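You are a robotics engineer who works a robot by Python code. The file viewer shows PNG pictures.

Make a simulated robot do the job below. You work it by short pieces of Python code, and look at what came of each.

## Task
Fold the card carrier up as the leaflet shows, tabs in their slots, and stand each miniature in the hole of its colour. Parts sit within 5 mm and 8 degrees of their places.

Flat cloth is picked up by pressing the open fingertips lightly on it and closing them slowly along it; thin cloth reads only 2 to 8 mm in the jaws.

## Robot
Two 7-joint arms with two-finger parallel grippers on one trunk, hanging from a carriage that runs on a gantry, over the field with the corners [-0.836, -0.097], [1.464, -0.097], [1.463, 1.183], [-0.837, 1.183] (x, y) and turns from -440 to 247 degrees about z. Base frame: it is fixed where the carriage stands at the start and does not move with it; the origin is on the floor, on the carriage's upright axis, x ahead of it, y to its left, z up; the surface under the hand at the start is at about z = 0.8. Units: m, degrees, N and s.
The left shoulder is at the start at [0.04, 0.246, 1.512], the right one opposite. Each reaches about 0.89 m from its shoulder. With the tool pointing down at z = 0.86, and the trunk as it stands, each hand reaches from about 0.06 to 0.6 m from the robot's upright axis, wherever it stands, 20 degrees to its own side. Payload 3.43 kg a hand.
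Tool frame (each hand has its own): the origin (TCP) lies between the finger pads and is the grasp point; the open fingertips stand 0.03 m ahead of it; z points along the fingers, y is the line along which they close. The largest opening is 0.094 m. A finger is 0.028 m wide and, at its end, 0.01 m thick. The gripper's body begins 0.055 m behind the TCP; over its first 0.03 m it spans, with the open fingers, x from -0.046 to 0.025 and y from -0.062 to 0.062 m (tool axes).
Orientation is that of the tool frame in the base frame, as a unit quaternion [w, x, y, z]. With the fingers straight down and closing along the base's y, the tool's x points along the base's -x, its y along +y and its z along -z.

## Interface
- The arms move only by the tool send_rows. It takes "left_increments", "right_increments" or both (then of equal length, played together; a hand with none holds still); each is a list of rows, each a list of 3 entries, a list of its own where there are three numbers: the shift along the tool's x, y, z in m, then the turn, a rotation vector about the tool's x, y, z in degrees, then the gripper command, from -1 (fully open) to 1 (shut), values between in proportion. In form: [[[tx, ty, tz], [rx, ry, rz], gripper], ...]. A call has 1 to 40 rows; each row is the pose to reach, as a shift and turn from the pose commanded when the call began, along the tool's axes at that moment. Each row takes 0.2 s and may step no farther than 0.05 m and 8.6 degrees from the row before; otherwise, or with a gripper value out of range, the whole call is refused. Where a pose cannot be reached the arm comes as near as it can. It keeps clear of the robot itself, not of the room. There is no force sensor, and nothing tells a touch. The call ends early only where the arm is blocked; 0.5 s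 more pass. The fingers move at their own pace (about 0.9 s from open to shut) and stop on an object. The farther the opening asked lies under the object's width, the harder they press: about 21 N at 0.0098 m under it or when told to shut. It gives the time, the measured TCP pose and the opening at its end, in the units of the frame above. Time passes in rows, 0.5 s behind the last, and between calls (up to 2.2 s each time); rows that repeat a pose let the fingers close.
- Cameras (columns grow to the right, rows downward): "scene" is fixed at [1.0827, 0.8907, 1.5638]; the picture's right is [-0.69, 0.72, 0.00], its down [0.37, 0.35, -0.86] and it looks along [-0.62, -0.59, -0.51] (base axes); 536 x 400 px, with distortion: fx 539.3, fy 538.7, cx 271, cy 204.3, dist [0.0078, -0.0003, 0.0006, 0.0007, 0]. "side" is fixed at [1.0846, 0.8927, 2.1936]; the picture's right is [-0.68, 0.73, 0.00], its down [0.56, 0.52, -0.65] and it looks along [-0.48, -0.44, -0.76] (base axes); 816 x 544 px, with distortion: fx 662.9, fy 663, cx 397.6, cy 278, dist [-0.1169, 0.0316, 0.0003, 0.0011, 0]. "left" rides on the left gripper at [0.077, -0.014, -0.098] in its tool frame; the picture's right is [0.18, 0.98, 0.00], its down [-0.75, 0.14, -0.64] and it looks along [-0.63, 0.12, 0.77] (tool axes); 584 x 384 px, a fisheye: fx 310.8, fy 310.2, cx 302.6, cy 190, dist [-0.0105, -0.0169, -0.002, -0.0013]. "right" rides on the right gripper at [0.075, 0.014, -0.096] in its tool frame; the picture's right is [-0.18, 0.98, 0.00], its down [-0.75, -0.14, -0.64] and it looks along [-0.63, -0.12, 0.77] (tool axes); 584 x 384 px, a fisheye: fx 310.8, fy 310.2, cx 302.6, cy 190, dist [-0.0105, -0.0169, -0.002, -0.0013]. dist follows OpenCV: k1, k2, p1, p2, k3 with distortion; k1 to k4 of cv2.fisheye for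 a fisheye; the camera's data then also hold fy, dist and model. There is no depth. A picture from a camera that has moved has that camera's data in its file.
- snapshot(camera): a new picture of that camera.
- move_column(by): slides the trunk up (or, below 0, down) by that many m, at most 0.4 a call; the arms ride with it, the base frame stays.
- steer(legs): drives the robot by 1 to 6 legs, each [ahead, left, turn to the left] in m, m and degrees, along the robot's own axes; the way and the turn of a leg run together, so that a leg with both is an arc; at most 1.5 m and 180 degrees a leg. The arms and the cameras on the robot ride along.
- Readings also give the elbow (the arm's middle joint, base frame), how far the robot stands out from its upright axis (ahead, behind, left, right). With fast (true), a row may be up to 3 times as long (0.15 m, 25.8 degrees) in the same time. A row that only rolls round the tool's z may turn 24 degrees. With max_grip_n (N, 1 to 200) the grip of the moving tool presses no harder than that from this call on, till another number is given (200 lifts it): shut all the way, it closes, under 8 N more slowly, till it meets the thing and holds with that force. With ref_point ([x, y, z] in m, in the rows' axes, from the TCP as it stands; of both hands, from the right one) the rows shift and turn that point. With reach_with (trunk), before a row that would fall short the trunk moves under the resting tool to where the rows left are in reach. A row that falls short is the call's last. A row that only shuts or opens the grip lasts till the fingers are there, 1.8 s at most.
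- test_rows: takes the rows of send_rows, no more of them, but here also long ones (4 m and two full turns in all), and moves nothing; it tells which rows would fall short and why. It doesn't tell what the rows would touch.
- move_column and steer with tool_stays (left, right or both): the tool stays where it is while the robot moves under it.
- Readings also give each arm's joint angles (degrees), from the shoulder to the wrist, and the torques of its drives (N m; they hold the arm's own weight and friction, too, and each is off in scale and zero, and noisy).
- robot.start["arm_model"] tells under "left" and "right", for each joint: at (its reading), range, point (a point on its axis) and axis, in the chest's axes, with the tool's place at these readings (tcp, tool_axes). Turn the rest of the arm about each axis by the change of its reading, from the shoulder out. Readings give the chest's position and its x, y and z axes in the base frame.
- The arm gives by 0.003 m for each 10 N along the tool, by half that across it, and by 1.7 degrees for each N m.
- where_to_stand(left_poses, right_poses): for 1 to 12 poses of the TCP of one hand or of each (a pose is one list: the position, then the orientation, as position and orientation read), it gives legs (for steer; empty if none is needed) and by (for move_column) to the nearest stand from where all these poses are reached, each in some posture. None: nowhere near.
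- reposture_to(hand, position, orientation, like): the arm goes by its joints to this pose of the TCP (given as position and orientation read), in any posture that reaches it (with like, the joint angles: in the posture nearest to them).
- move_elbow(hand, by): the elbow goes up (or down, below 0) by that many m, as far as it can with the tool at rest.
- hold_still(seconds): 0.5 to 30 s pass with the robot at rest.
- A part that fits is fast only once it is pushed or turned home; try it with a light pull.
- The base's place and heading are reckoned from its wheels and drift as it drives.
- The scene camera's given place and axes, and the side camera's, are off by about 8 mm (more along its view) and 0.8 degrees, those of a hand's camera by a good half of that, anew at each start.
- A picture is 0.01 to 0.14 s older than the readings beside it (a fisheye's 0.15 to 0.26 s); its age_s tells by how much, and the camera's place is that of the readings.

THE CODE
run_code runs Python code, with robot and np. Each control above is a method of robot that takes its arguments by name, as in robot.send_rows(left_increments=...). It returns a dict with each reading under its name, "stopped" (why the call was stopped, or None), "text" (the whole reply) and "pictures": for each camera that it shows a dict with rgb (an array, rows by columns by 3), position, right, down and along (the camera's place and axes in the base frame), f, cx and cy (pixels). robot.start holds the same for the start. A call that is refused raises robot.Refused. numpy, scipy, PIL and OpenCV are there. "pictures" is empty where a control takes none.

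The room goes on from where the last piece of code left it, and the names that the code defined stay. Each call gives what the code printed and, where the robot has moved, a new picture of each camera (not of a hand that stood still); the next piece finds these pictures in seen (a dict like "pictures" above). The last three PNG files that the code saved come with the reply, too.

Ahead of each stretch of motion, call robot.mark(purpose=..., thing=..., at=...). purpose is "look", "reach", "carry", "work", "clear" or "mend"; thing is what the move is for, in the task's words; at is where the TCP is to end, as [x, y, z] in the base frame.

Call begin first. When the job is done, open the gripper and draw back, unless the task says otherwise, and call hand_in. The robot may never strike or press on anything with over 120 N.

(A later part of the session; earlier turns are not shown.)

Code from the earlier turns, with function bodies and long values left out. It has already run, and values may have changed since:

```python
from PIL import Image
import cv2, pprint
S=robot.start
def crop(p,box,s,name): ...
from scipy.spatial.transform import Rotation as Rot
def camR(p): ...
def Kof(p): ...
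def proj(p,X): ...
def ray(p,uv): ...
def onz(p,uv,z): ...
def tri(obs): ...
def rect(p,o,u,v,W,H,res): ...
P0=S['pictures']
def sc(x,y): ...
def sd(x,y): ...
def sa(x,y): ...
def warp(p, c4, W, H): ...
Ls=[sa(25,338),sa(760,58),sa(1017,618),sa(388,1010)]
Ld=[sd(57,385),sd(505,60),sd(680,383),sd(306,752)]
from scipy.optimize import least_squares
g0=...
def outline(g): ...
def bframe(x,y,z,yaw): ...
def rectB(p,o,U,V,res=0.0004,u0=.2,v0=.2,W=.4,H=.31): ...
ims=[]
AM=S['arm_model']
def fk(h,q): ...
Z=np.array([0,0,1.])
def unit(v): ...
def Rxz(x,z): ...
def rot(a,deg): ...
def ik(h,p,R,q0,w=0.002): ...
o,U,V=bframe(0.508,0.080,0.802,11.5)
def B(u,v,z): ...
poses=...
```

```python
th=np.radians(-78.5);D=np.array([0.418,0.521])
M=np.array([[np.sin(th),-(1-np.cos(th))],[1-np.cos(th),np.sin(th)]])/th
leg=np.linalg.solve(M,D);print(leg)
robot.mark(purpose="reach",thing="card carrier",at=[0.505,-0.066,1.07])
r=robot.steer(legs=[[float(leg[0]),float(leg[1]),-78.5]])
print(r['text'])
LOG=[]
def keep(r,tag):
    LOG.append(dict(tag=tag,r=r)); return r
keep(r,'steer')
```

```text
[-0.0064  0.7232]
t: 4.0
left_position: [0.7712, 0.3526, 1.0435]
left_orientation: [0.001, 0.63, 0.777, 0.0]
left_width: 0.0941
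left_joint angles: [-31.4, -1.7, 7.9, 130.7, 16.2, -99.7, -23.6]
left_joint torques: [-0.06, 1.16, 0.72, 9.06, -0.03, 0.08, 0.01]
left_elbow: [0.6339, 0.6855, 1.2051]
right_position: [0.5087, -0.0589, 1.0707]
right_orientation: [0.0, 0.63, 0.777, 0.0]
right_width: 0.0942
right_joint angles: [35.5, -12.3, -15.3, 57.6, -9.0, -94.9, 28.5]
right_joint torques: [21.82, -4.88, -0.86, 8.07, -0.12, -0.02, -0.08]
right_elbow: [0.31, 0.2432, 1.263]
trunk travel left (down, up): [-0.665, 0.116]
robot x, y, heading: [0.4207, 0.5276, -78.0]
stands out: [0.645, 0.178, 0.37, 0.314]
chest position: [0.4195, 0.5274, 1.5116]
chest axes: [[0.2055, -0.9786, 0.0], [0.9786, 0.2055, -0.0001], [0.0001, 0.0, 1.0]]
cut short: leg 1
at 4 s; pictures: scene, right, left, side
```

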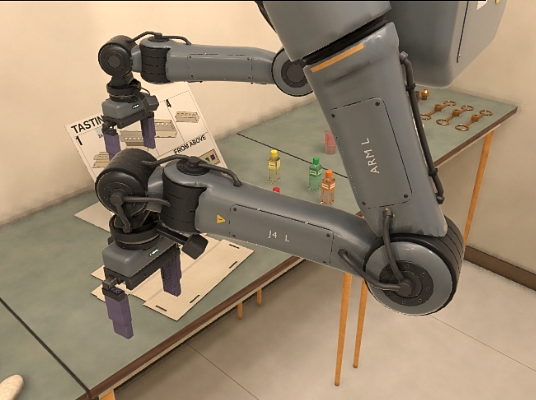

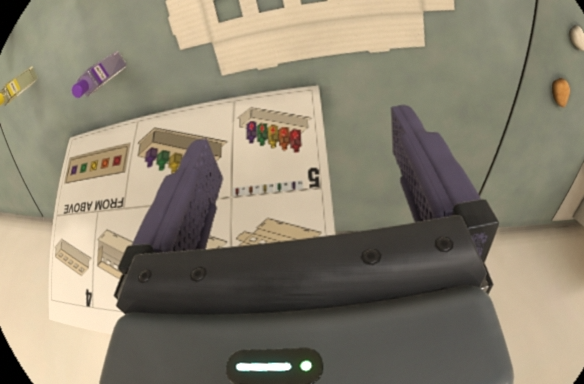

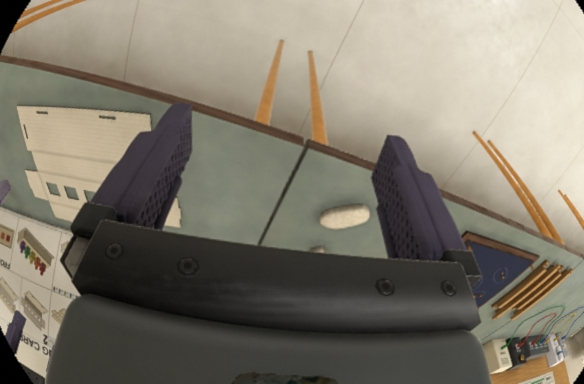

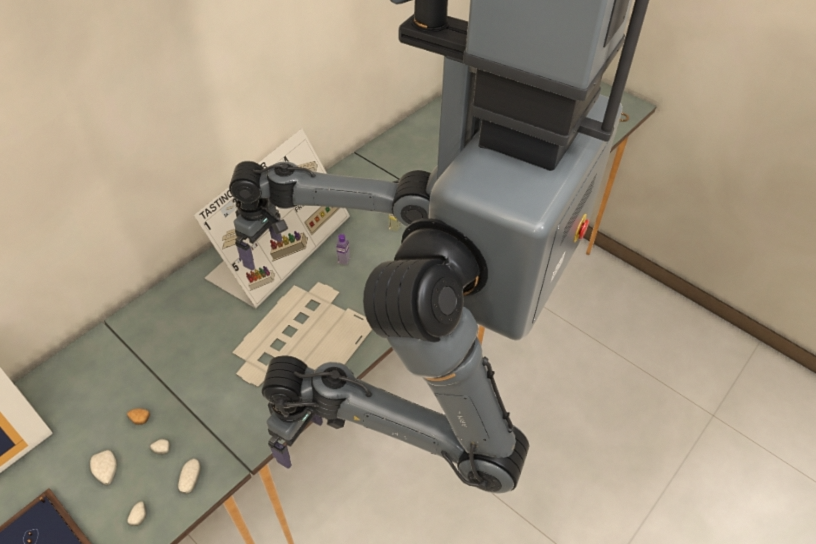

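```python
from scipy.spatial.transform import Slerp
def q2R(q): return Rot.from_quat([q[1],q[2],q[3],q[0]]).as_matrix()
def R2q(R): x,y,z,w=Rot.from_matrix(R).as_quat(); return [float(w),float(x),float(y),float(z)]
def meas(r,h): return np.array(r[h+'_position'],float),q2R(r[h+'_orientation'])
def gw(w): return float(np.clip(1-2*w/0.094,-1,1))
robot.mark(purpose="reach",thing="card carrier",at=[0.509,-0.059,0.99])
r=keep(robot.move_column(by=-0.08),'col');print(r['text'])
CMD={h:list(meas(r,h))+[-1.0] for h in ('left','right')}
def seg(a,b,n=None,v=0.04,w=7.5,ease=True):
    # a,b: (p,R,g) ; returns list of poses after a up to b
    d=np.linalg.norm(b[0]-a[0]);rv=Rot.from_matrix(a[1].T@b[1]).as_rotvec();an=np.degrees(np.linalg.norm(rv))
    if n is None: n=max(1,int(np.ceil(max(d/v,an/w)*(1.3 if ease else 1))))
    out=[]
    for i in range(1,n+1):
        s=i/n
        if ease: s=0.4*s+0.6*(3*s*s-2*s**3)
        out.append((a[0]+(b[0]-a[0])*s,a[1]@Rot.from_rotvec(rv*s).as_matrix(),a[2]+(b[2]-a[2])*s))
    return out
def torows(h,path):
    p0,R0,_=CMD[h]
    return [[[float(x) for x in R0.T@(p-p0)],[float(x) for x in np.degrees(Rot.from_matrix(R0.T@R).as_rotvec())],float(g)] for p,R,g in path]
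def pack(left,right):
    n=max(len(left or []),len(right or []));kw={};ps={}
    for h,pa in (('left',left),('right',right)):
        if pa:
            pa=list(pa)+[pa[-1]]*(n-len(pa));ps[h]=pa;kw[h+'_increments']=torows(h,pa)
    return kw,ps
def test(left=None,right=None):
    kw,ps=pack(left,right);t=robot.test_rows(**kw);print(t['text']);return t
def status(r):
    for h in ('left','right'):
        p,R=meas(r,h)
        print(h,'p',p,'err mm',np.round((p-CMD[h][0])*1000,1),'rot',np.round(np.degrees(Rot.from_matrix(R@CMD[h][1].T).as_rotvec()),1),'w',r[h+'_width'],'q',r[h+'_joint angles'],'tq',r[h+'_joint torques'])
    print('t',r['t'],'stopped',r['stopped'],'chest',r['chest position'])
def go(left=None,right=None,tag='',**k):
    kw,ps=pack(left,right);r=robot.send_rows(**kw,**k)
    for h in ps: CMD[h]=list(ps[h][-1])
    keep(r,tag);LOG[-1]['cmd']={h:tuple(CMD[h]) for h in CMD};status(r)
    extra=[l for l in r['text'].split('\n') if not l.startswith(('t:','left_','right_','trunk','robot x','stands','chest'))]
    if extra: print(extra)
    return r
def tilt(a): return -Z*np.cos(np.radians(a))+V*np.sin(np.radians(a))
Lp=(B(.153,.085,.14),Rxz(U,-Z),-1.0)
Rp=(B(-.01,-.06,.15),Rxz(-V,tilt(10)),gw(.06))
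pl=seg(CMD['left'],Lp);pr=seg(CMD['right'],Rp,n=len(pl))
print(len(pl));test(pl,pr)
```

```text
t: 5.6
left_position: [0.7708, 0.353, 0.9649]
left_orientation: [0.001, 0.63, 0.777, 0.0]
left_width: 0.0941
left_joint angles: [-31.5, -1.6, 7.8, 130.7, 16.1, -99.7, -23.4]
left_joint torques: [0.88, 0.82, 0.75, 8.56, 0.0, 0.05, -0.04]
left_elbow: [0.6356, 0.6844, 1.1282]
right_position: [0.5096, -0.059, 0.9913]
right_orientation: [0.0, 0.63, 0.776, -0.001]
right_width: 0.0942
right_joint angles: [35.5, -12.3, -15.1, 57.6, -10.2, -94.9, 29.5]
right_joint torques: [21.51, -4.53, -1.02, 8.41, -0.08, 0.13, -0.03]
right_elbow: [0.3081, 0.2449, 1.1833]
trunk travel left (down, up): [-0.585, 0.196]
robot x, y, heading: [0.421, 0.5277, -78.0]
stands out: [0.645, 0.178, 0.37, 0.314]
chest position: [0.4202, 0.526, 1.433]
chest axes: [[0.2054, -0.9787, 0.0001], [0.9787, 0.2054, 0.0], [0.0, 0.0001, 1.0]]
16
left hand would fall short: row 3, 4, 5, 6, 7, 8, 9, 10, 11, 12, 13, 14, 15, 16 (row 3: the arm would meet the robot's body; short by 0.02 m and 5.0 degrees; another posture of the arm reaches the last pose; with reach_with the robot looks for a place from which the rows are in reach)
at 6 s; pictures: scene, right, left, side
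```

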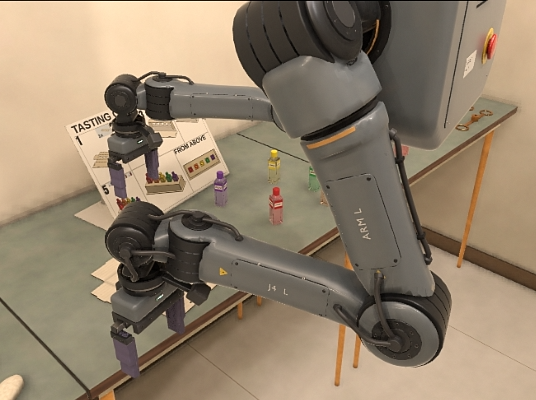

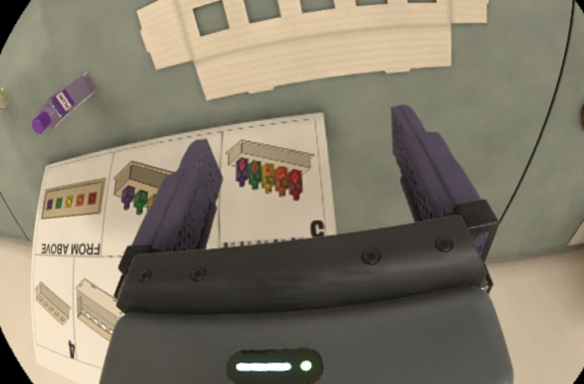

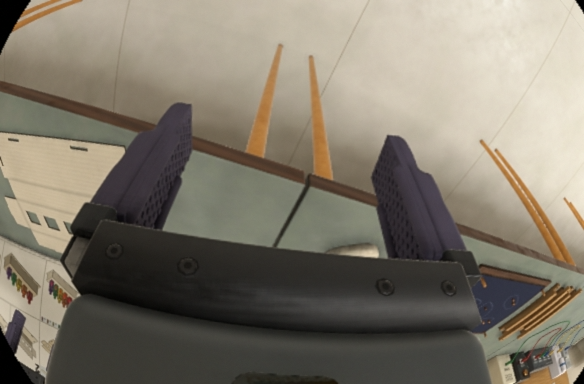

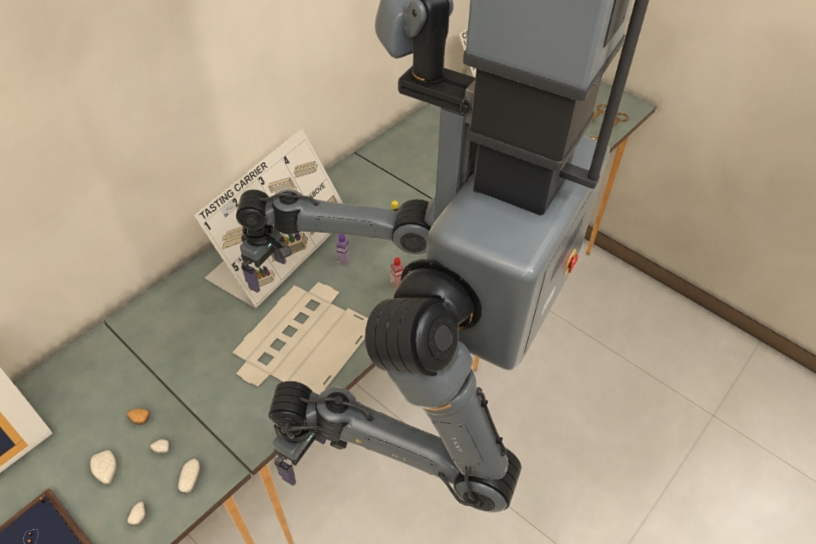

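```python
def blend(a,b,n,fp=lambda s:s,fr=lambda s:s,fg=lambda s:s,lift=0.):
    rv=Rot.from_matrix(a[1].T@b[1]).as_rotvec();out=[]
    for i in range(1,n+1):
        s=i/n;out.append((a[0]+(b[0]-a[0])*fp(s)+Z*lift*np.sin(np.pi*fp(s)),a[1]@Rot.from_rotvec(rv*fr(s)).as_matrix(),a[2]+(b[2]-a[2])*fg(s)))
    return out
def sm(a=0,b=1,k=0.6):
    def f(s):
        s=np.clip((s-a)/(b-a),0,1);return (1-k)*s+k*(3*s*s-2*s**3)
    return f
for fr,fp in [(sm(.3,1),sm(0,.7)),(sm(.5,1),sm(0,.7)),(sm(0,.4),sm(.3,1))]:
    pl=blend(CMD['left'],Lp,16,fp,fr); test(pl)
test(blend(CMD['left'],(Lp[0],CMD['left'][1],-1),14,sm()))
test(None,pr)
```

```text
left hand would fall short: row 1, 2, 3, 4, 5, 6, 7, 8, 9, 10, 11, 12, 13, 14, 15, 16 (row 1: the arm would meet the robot's body; short by 0.003 m and 0.0 degrees; another posture of the arm reaches the last pose; with reach_with the robot looks for a place from which the rows are in reach)
left hand would fall short: row 1, 2, 3, 4, 5, 6, 7, 8, 9, 10, 11, 12, 13, 14, 15, 16 (row 1: the arm would meet the robot's body; short by 0.003 m and 0.0 degrees; another posture of the arm reaches the last pose; with reach_with the robot looks for a place from which the rows are in reach)
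every row is in reach
left hand would fall short: row 2, 3, 4, 5, 6, 7, 8, 9, 10, 11, 12, 13, 14 (row 2: the arm would meet the robot's body; short by 0.017 m and 0.0 degrees; another posture of the arm reaches the last pose; with reach_with the robot looks for a place from which the rows are in reach)
every row is in reach
at 6 s; pictures: scene, side
```

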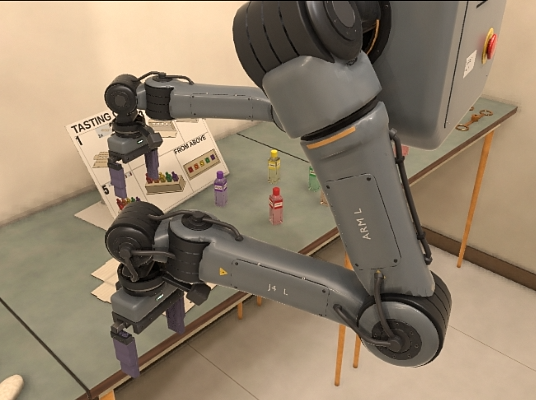

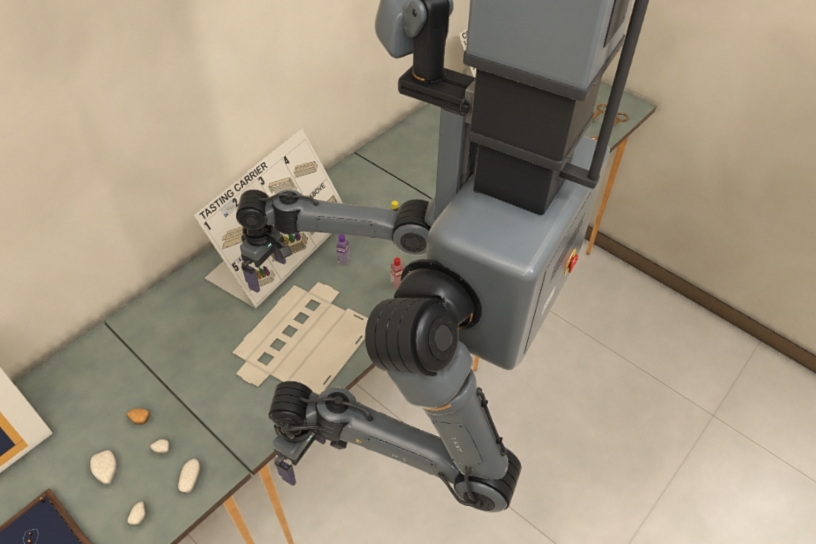

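```python
for fr,fp in [(sm(0,.5,.2),sm(0.05,1)),(sm(0,.45,.2),sm(.12,1)),(sm(0,.4,.2),sm(.2,1)),(sm(0,.4),sm(.3,1))]:
    pl=blend(CMD['left'],Lp,14,fp,fr); pr=blend(CMD['right'],Rp,14,sm(),sm(),sm())
    try: t=test(pl,pr)
    except robot.Refused as e: print(e);continue
    if 'every row' in t['text'] and 'short' not in t['text']: break
robot.mark(purpose="reach",thing="card carrier",at=Lp[0].tolist())
r=go(pl,pr,'pre1')
print(r['pictures'].keys())
```

```text
every row is in reach
Traceback (most recent call last):
  File "code9", line 8, in <module>
    r=go(pl,pr,'pre1')
  File "code7", line 37, in go
    kw,ps=pack(left,right);r=robot.send_rows(**kw,**k)
                             ~~~~~~~~~~~~~~~^^^^^^^^^^
Refused: row 1 steps farther than a row can; nothing moved
at 6 s; pictures: scene, side
```

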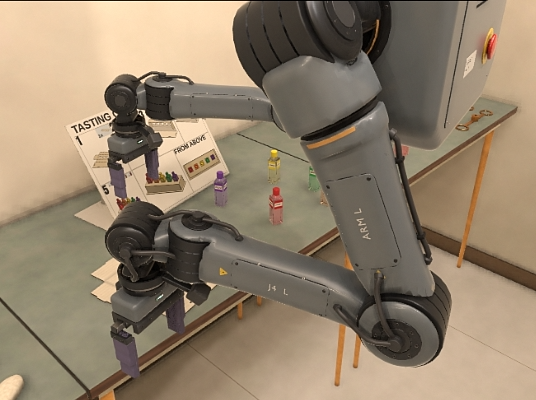

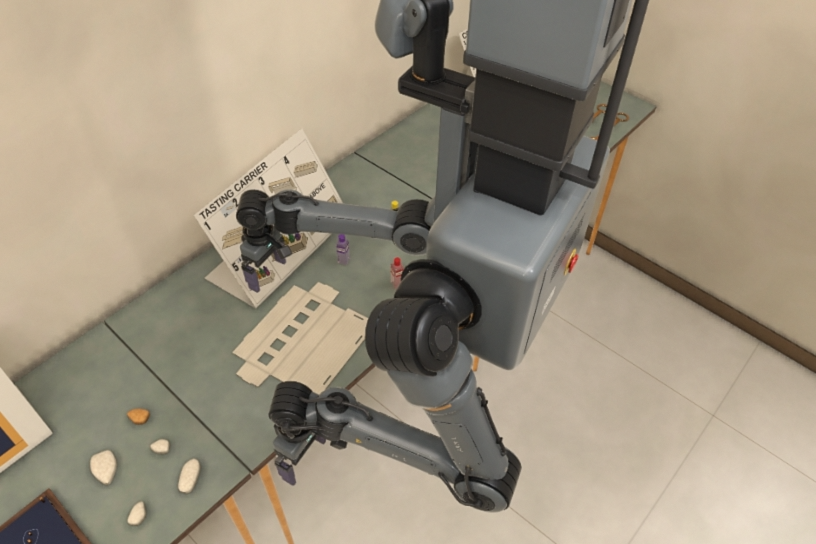

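```python
def resample(start,path,v=0.042,w=8.0,n=None):
    # dense path -> rows spaced evenly by the binding limit, gentle first and last step
    P=[tuple(start)]+list(path)
    c=[0.]
    for a,b in zip(P[:-1],P[1:]):
        c.append(c[-1]+max(np.linalg.norm(b[0]-a[0])/v,np.degrees(Rot.from_matrix(a[1].T@b[1]).magnitude())/w,1e-6))
    c=np.array(c)
    nn=max(int(np.ceil(c[-1]+1)),2)
    if n is not None: nn=max(nn,n)
    st=np.ones(nn);st[0]=st[-1]=.5;ts=np.cumsum(st)/st.sum()*c[-1];out=[]
    for t in ts:
        i=min(np.searchsorted(c,t-1e-9),len(c)-1);i=max(i,1);s=np.clip((t-c[i-1])/(c[i]-c[i-1]),0,1);a,b=P[i-1],P[i]
        out.append((a[0]+(b[0]-a[0])*s,a[1]@Rot.from_rotvec(Rot.from_matrix(a[1].T@b[1]).as_rotvec()*s).as_matrix(),a[2]+(b[2]-a[2])*s))
    return out
pl=resample(CMD['left'],blend(CMD['left'],Lp,60,sm(0.05,1),sm(0,.5,.2)))
pr=blend(CMD['right'],Rp,len(pl),sm(),sm(),sm())
print(len(pl));t=test(pl,pr)
if 'short' not in t['text']:
    robot.mark(purpose="reach",thing="card carrier",at=Lp[0].tolist())
    r=go(pl,pr,'pre1');print(r['pictures'].keys())
```

```text
17
every row is in reach
left p [0.6755 0.0291 0.9423] err mm [0.6 1.9 0.3] rot [-0.1  0.1 -0. ] w 0.0941 q [19.9, -4.1, -8.2, 75.6, -9.3, -95.9, -72.1] tq [15.48, -2.21, -0.06, 9.23, -0.04, 0.0, -0.02]
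right p [0.4871 0.1358 0.9514] err mm [ 0.9 -1.  -0.6] rot [ 0.1 -0.1 -0.2] w 0.06 q [4.3, 3.8, -38.6, 101.1, -6.2, -94.3, 45.5] tq [9.44, -3.73, 0.62, 7.97, -0.09, 0.14, -0.14]
t 9.9 stopped None chest [0.4202, 0.5261, 1.4329]
["left joints allow a turn about the tool's z of: [170.0, -320.0]", "right joints allow a turn about the tool's z of: [190.0, -270.0]"]
dict_keys([])
at 10 s; pictures: scene, right, left, side
```

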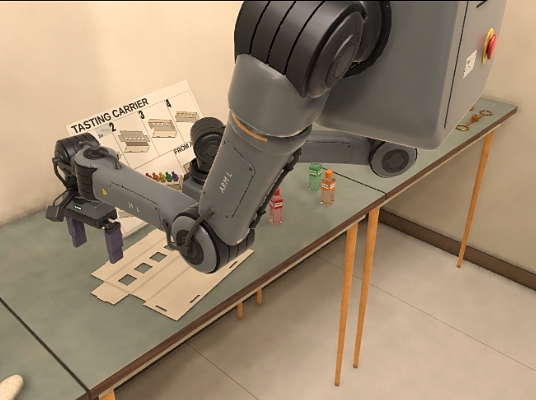

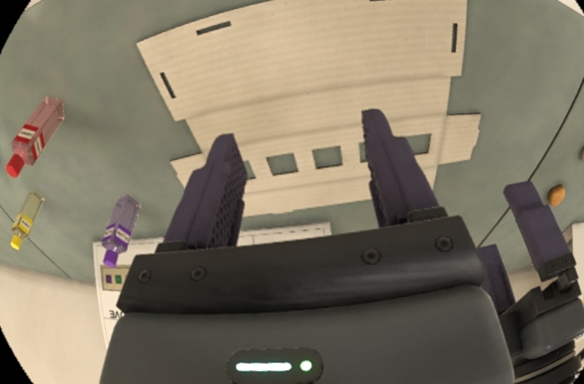

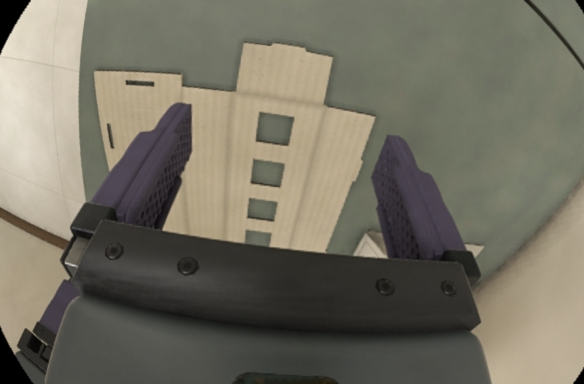

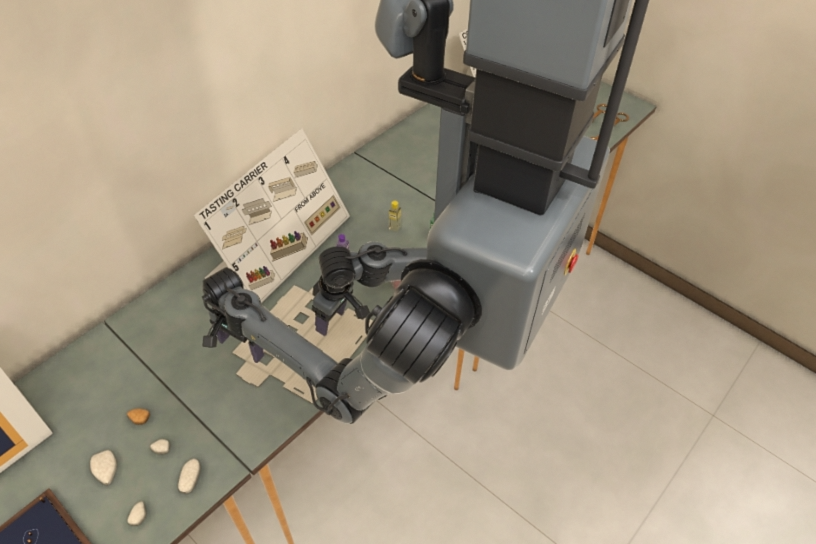

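```python
import os
print(os.listdir('.'))
PICS={'start':(P0,S)}
def store(tag):
    PICS[tag]=(dict(seen),LOG[-1]['r']); return PICS[tag][0]
P1=store('pre1')
for k in ('left','right'):
    p,R=meas(LOG[-1]['r'],k); print(k,R.T@(P1[k]['position']-p),camR(P1[k])@R)
    p,R=meas(S,k); print(k,R.T@(P0[k]['position']-p),camR(P0[k])@R)
Image.fromarray(warp(P1['scene'],Ls,1400,1000)[:560]).save('b.png')
g0.update(Hw=.046,Wt=.078,Hf=.045,We=.072,hv=.039,hs=.030,sv=.079,Wb=.091,He=.044)
def overlay(p,o,U,V,g,res=.0005):
    im=rectB(p,o,U,V,res).copy()
    for pl in outline(g):
        cv2.polylines(im,[np.int32(np.c_[(.2-pl[:,0])/res,(.2-pl[:,1])/res]*16)],True,(255,0,0),1,cv2.LINE_AA,4)
    return im
Image.fromarray(np.hstack([overlay(P1[k],o,U,V,g0) for k in ('left','right')])).save('a.png')
Image.fromarray(np.vstack([cv2.resize(P1[k]['rgb'][:280],None,fx=3,fy=3,interpolation=cv2.INTER_CUBIC) for k in ('left','right')])).save('c.png')
```

```text
['now.json', '.link', '.new', 'a.png', '.mark', 'c.png', '.shown', 'printed.txt', 'pics', 'b.png']
left [ 0.0767 -0.0146 -0.0978] [[ 0.1831  0.9831  0.0001]
 [-0.7549  0.1407 -0.6406]
 [-0.6298  0.1172  0.7679]]
left [ 0.076  -0.0137 -0.0982] [[ 0.1855  0.9826  0.0009]
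 [-0.7545  0.143  -0.6405]
 [-0.6295  0.1181  0.7679]]
right [ 0.0752  0.0146 -0.0981] [[-0.185   0.9827 -0.0001]
 [-0.755  -0.1422 -0.6401]
 [-0.6291 -0.1184  0.7683]]
right [ 0.0743  0.0128 -0.0952] [[-0.1824  0.9832 -0.0024]
 [-0.7547 -0.1416 -0.6407]
 [-0.6303 -0.115   0.7678]]
at 10 s; pictures: b.png, a.png, c.png
```

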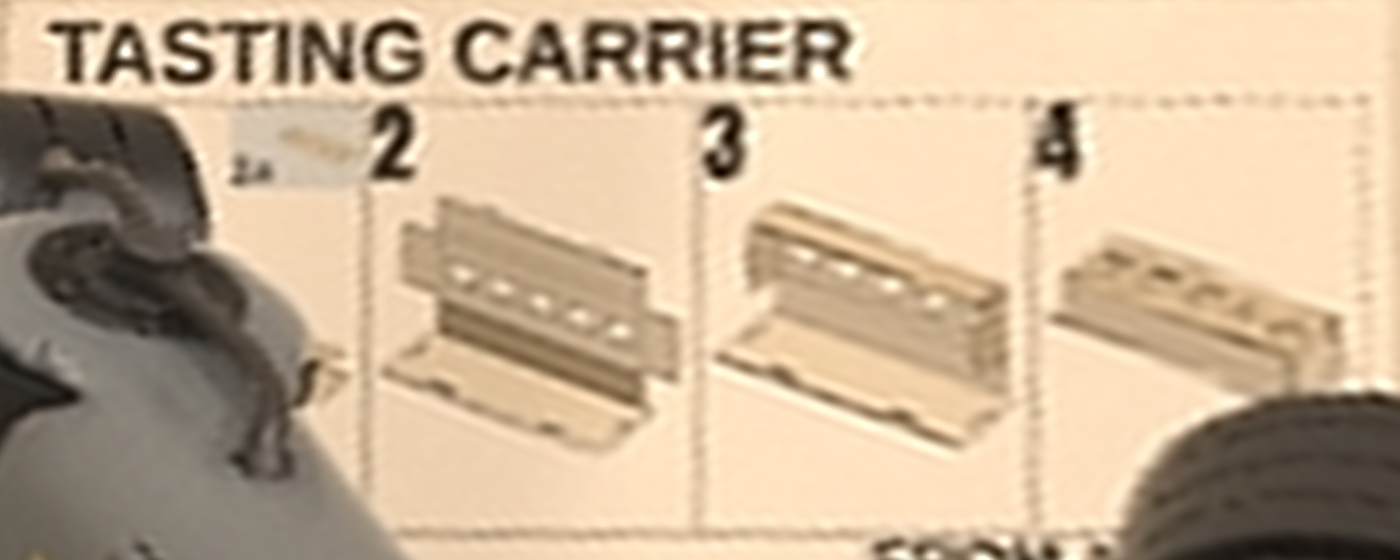

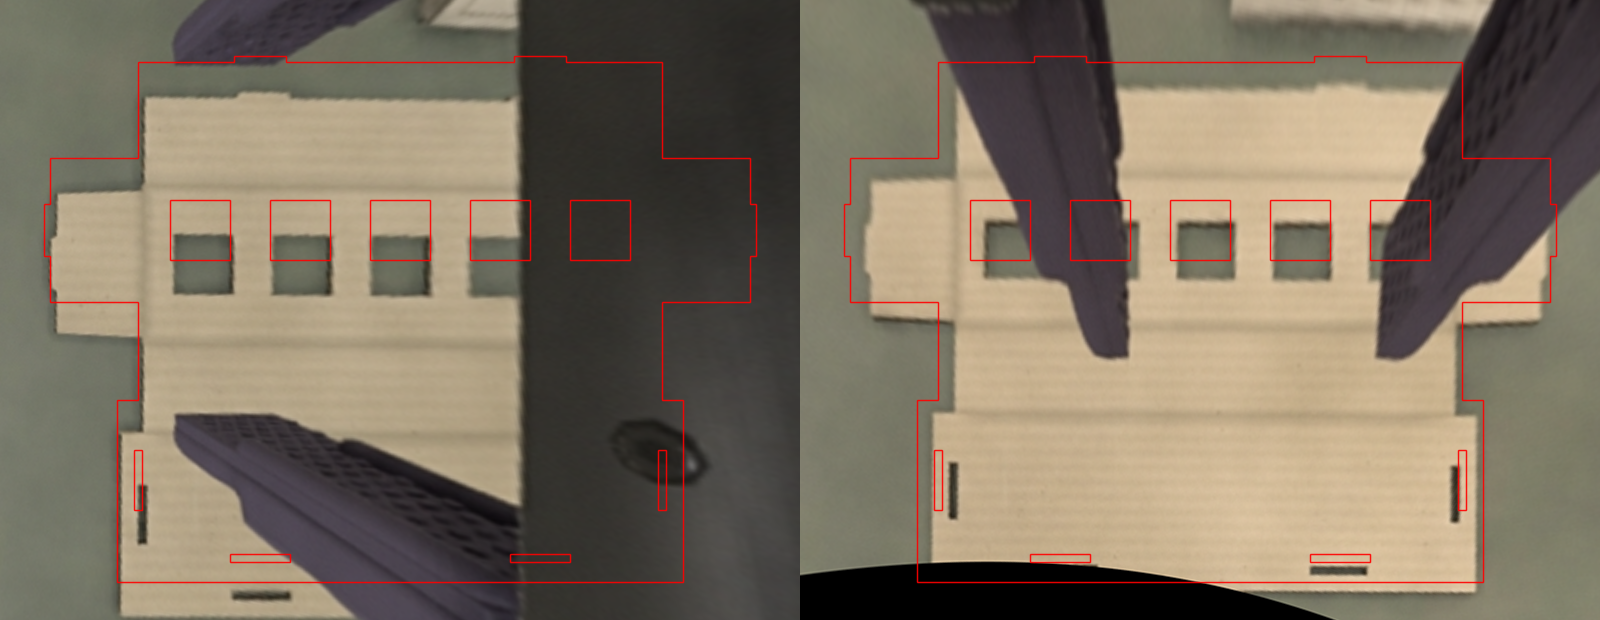

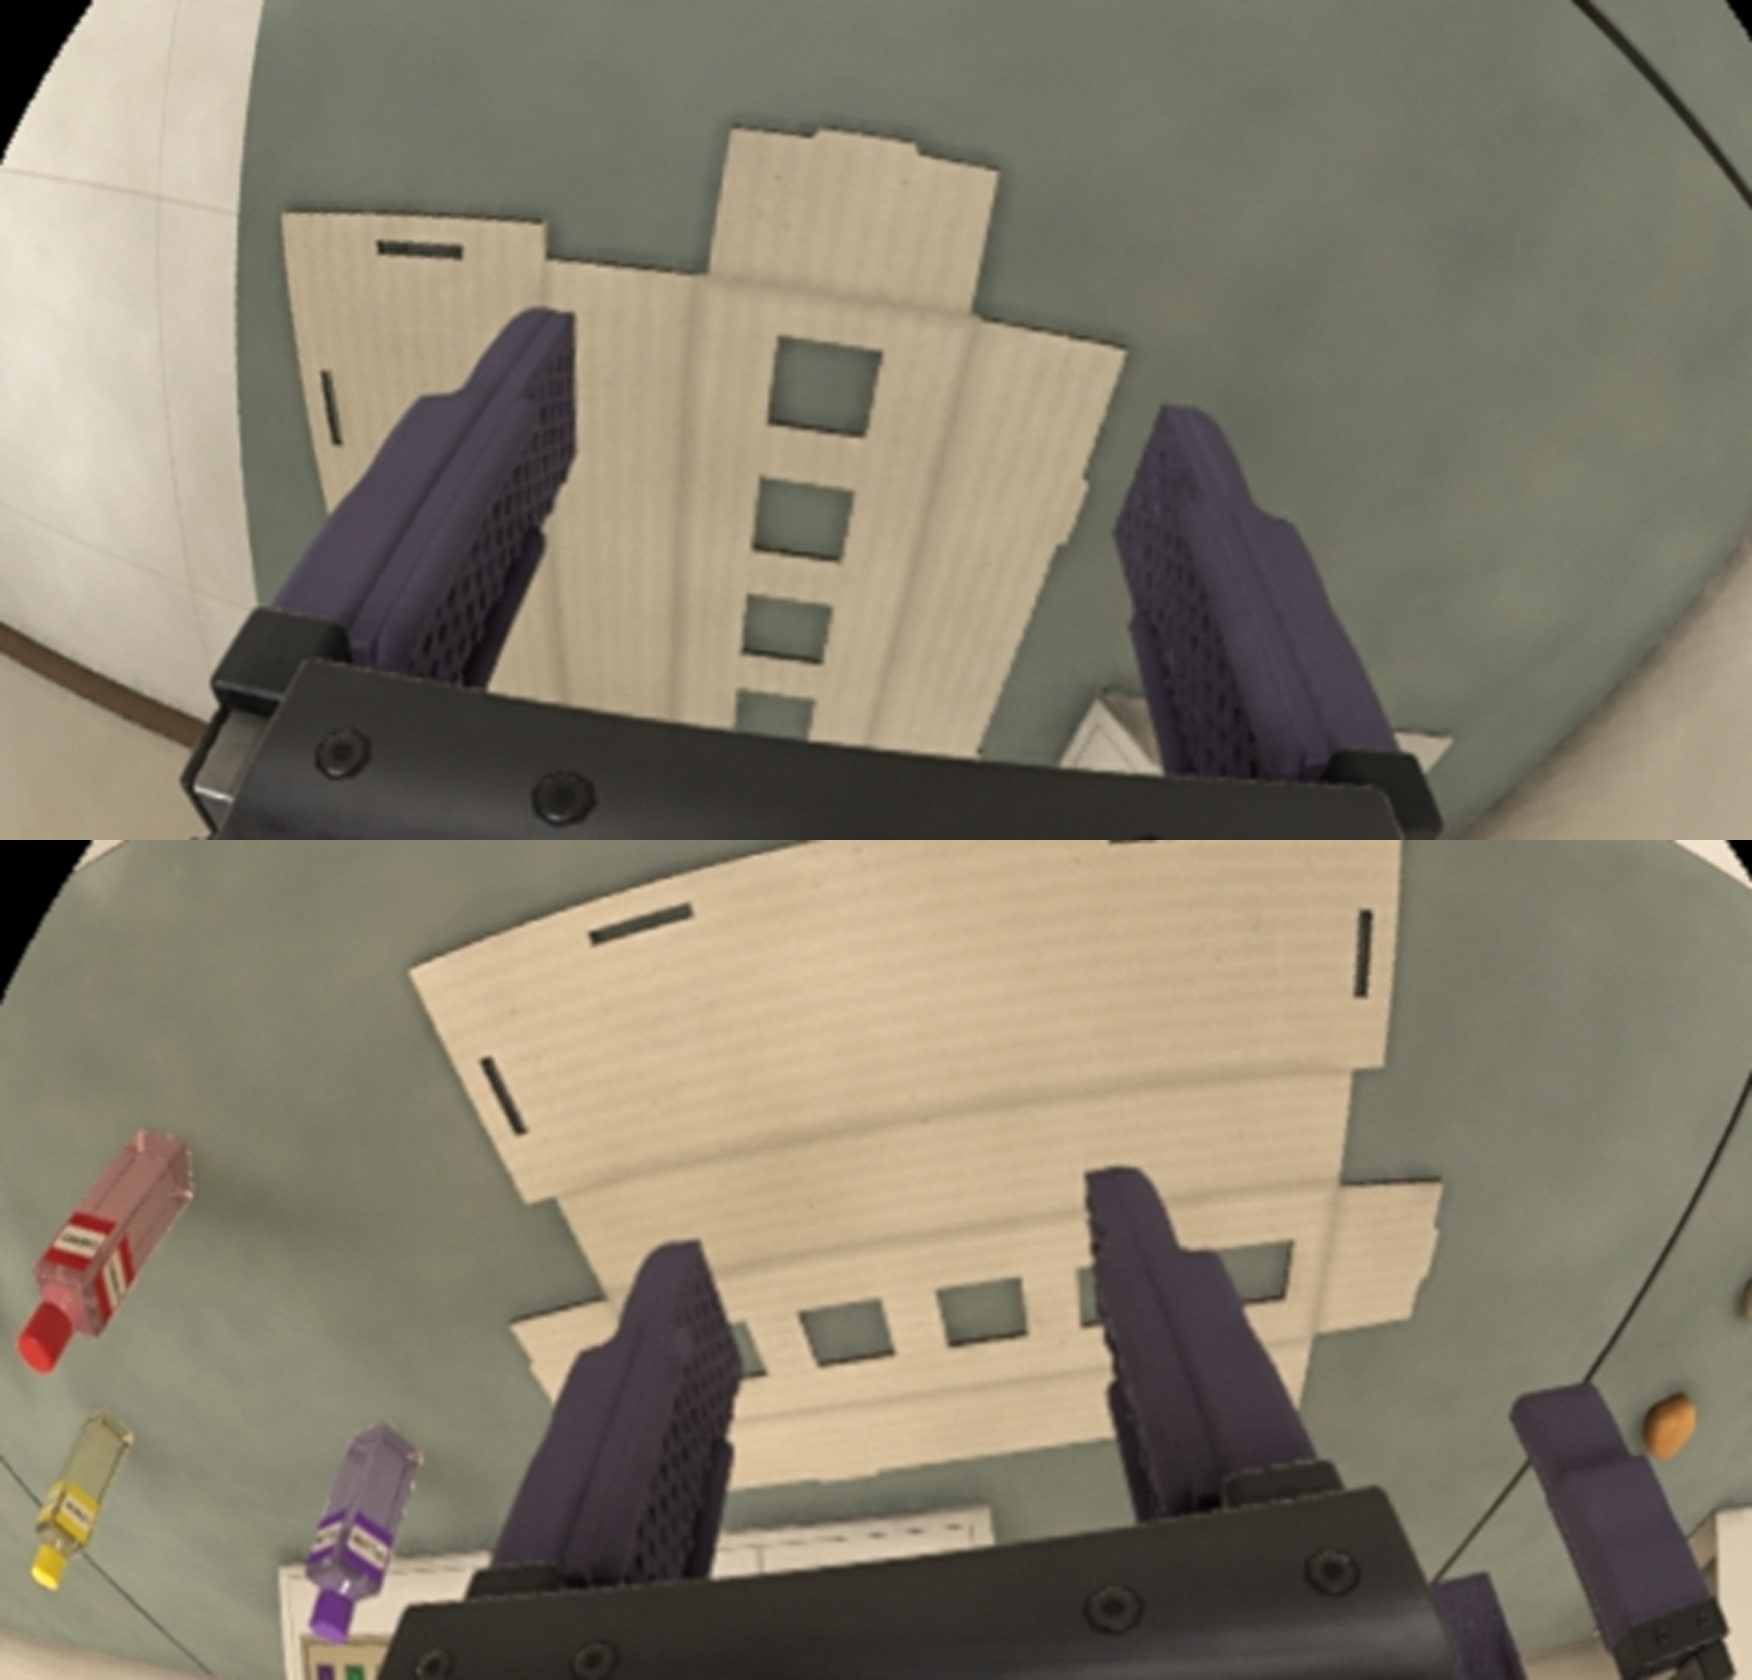

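```python
print(sorted(os.listdir('pics')))
def zoom(p,cx,cy,r,s,grid=True):
    im=p['rgb'];x0,y0=int(cx-r),int(cy-r)
    a=np.array(Image.fromarray(im).crop((x0,y0,x0+2*r,y0+2*r)).resize((2*r*s,2*r*s),Image.BICUBIC)).copy()
    if grid:
        for x in range(x0,x0+2*r):
            if x%10==0: X=int((x-x0+.5)*s);cv2.line(a,(X,0),(X,8),(255,255,0),1);cv2.putText(a,str(x),(X-12,20),0,.4,(255,255,0),1)
        for y in range(y0,y0+2*r):
            if y%10==0: Y=int((y-y0+.5)*s);cv2.line(a,(0,Y),(8,Y),(255,255,0),1);cv2.putText(a,str(y),(10,Y+4),0,.4,(255,255,0),1)
    return a,(x0,y0,s)
def dots(z,uv,c=(255,0,0)):
    a,(x0,y0,s)=z
    for u,v in uv: cv2.circle(a,(int((u-x0+.5)*s),int((v-y0+.5)*s)),3,c,-1)
    return a
MN={'left':(np.array([0.0765,-0.014,-0.098]),None),'right':(np.array([0.075,0.014,-0.0965]),None)}
rows=[]
for k,P,r_,cs in [('left',P0,S,[(180,135),(392,165)]),('right',P0,S,[(205,170),(402,135)])]:
    p,R=meas(r_,k);w=r_[k+'_width']/2
    pts=[p+R@np.array([x,y,z]) for x in(-.014,.014) for y in(-w,w,-w-.01,w+.01) for z in (.03,0)]
    uv=proj(P[k],pts)
    rows.append(np.hstack([dots(zoom(P[k],cx,cy,45,8),uv) for cx,cy in cs]))
Image.fromarray(np.vstack(rows)).save('a.png')
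```

```text
['000_left.json', '000_left.png', '000_right.json', '000_right.png', '000_scene.json', '000_scene.png', '000_side.json', '000_side.png', '001_left.json', '001_left.png', '001_right.json', '001_right.png', '001_scene.json', '001_scene.png', '001_side.json', '001_side.png', '003_left.json', '003_left.png', '003_right.json', '003_right.png', '003_scene.json', '003_scene.png', '003_side.json', '003_side.png', '006_left.json', '006_left.png', '006_right.json', '006_right.png', '006_scene.json', '006_scene.png', '006_side.json', '006_side.png', '012_left.json', '012_left.png', '012_right.json', '012_right.png', '012_scene.json', '012_scene.png', '012_side.json', '012_side.png', '015_left.json', '015_left.png', '015_right.json', '015_right.png', '015_scene.json', '015_scene.png', '015_side.json', '015_side.png', '018_left.json', '018_left.png', '018_right.json', '018_right.png', '018_scene.json', '018_scene.png', '018_side.json', '018_side.png']
at 10 s; pictures: a.png
```

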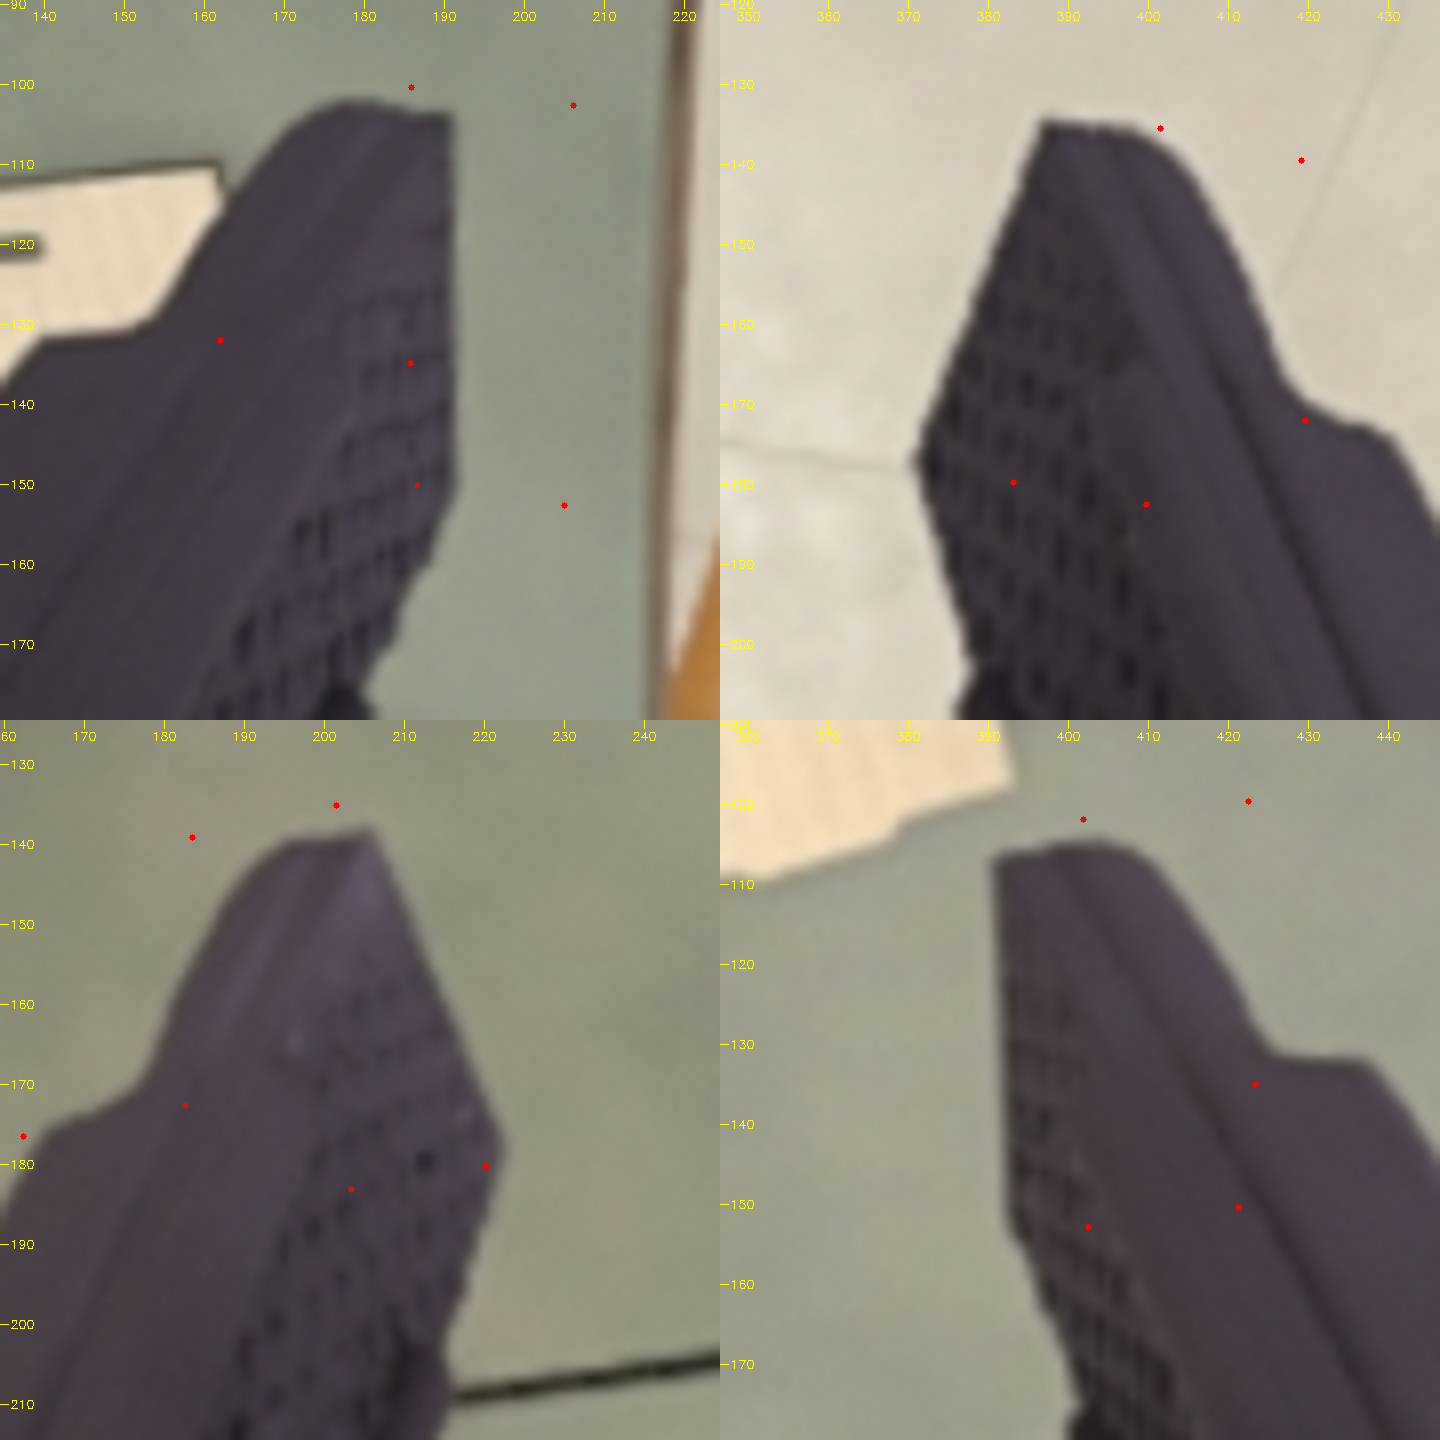

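```python
import json
def loadpic(n,k):
    d=json.load(open(f'pics/{n}_{k}.json'));
    p={a:(np.array(b) if isinstance(b,list) else b) for a,b in d.items()};p['rgb']=np.array(Image.open(f'pics/{n}_{k}.png').convert('RGB'));return p
for n in ['000','001','003','006','012','015','018']:
    for k in ('left','right'):
        p=loadpic(n,k);print(n,k,{a:b for a,b in p.items() if a in('position','age_s')},list(p.keys()) if n=='000' else '')
p=P1['right']
Image.fromarray(np.hstack([zoom(p,225,165,45,8)[0],zoom(p,375,140,45,8)[0]])).save('a.png')
```

```text
000 left {'position': array([0.1653, 0.2944, 1.1429]), 'age_s': 0.215} ['position', 'right', 'down', 'along', 'f', 'cx', 'cy', 'fy', 'dist', 'model', 'age_s', 'rgb']
000 right {'position': array([ 0.5175, -0.0191,  1.1659]), 'age_s': 0.2} ['position', 'right', 'down', 'along', 'f', 'cx', 'cy', 'fy', 'dist', 'model', 'age_s', 'rgb']
001 left {'position': array([0.1653, 0.2944, 1.1429]), 'age_s': 0.215} 
001 right {'position': array([ 0.5175, -0.0191,  1.1659]), 'age_s': 0.2} 
003 left {'position': array([0.7405, 0.4258, 1.1432]), 'age_s': 0.213} 
003 right {'position': array([0.5076, 0.0168, 1.1665]), 'age_s': 0.23} 
006 left {'position': array([0.742 , 0.4251, 1.0635]), 'age_s': 0.224} 
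006 right {'position': array([0.5088, 0.0169, 1.0872]), 'age_s': 0.208} 
012 left {'position': array([0.742 , 0.4251, 1.0635]), 'age_s': 0.224} 
012 right {'position': array([0.5088, 0.0169, 1.0872]), 'age_s': 0.208} 
015 left {'position': array([0.742 , 0.4251, 1.0635]), 'age_s': 0.224} 
015 right {'position': array([0.5088, 0.0169, 1.0872]), 'age_s': 0.208} 
018 left {'position': array([0.7479, 0.0589, 1.0399]), 'age_s': 0.235} 
018 right {'position': array([0.4834, 0.2279, 1.035 ]), 'age_s': 0.219}
at 10 s; pictures: a.png
```

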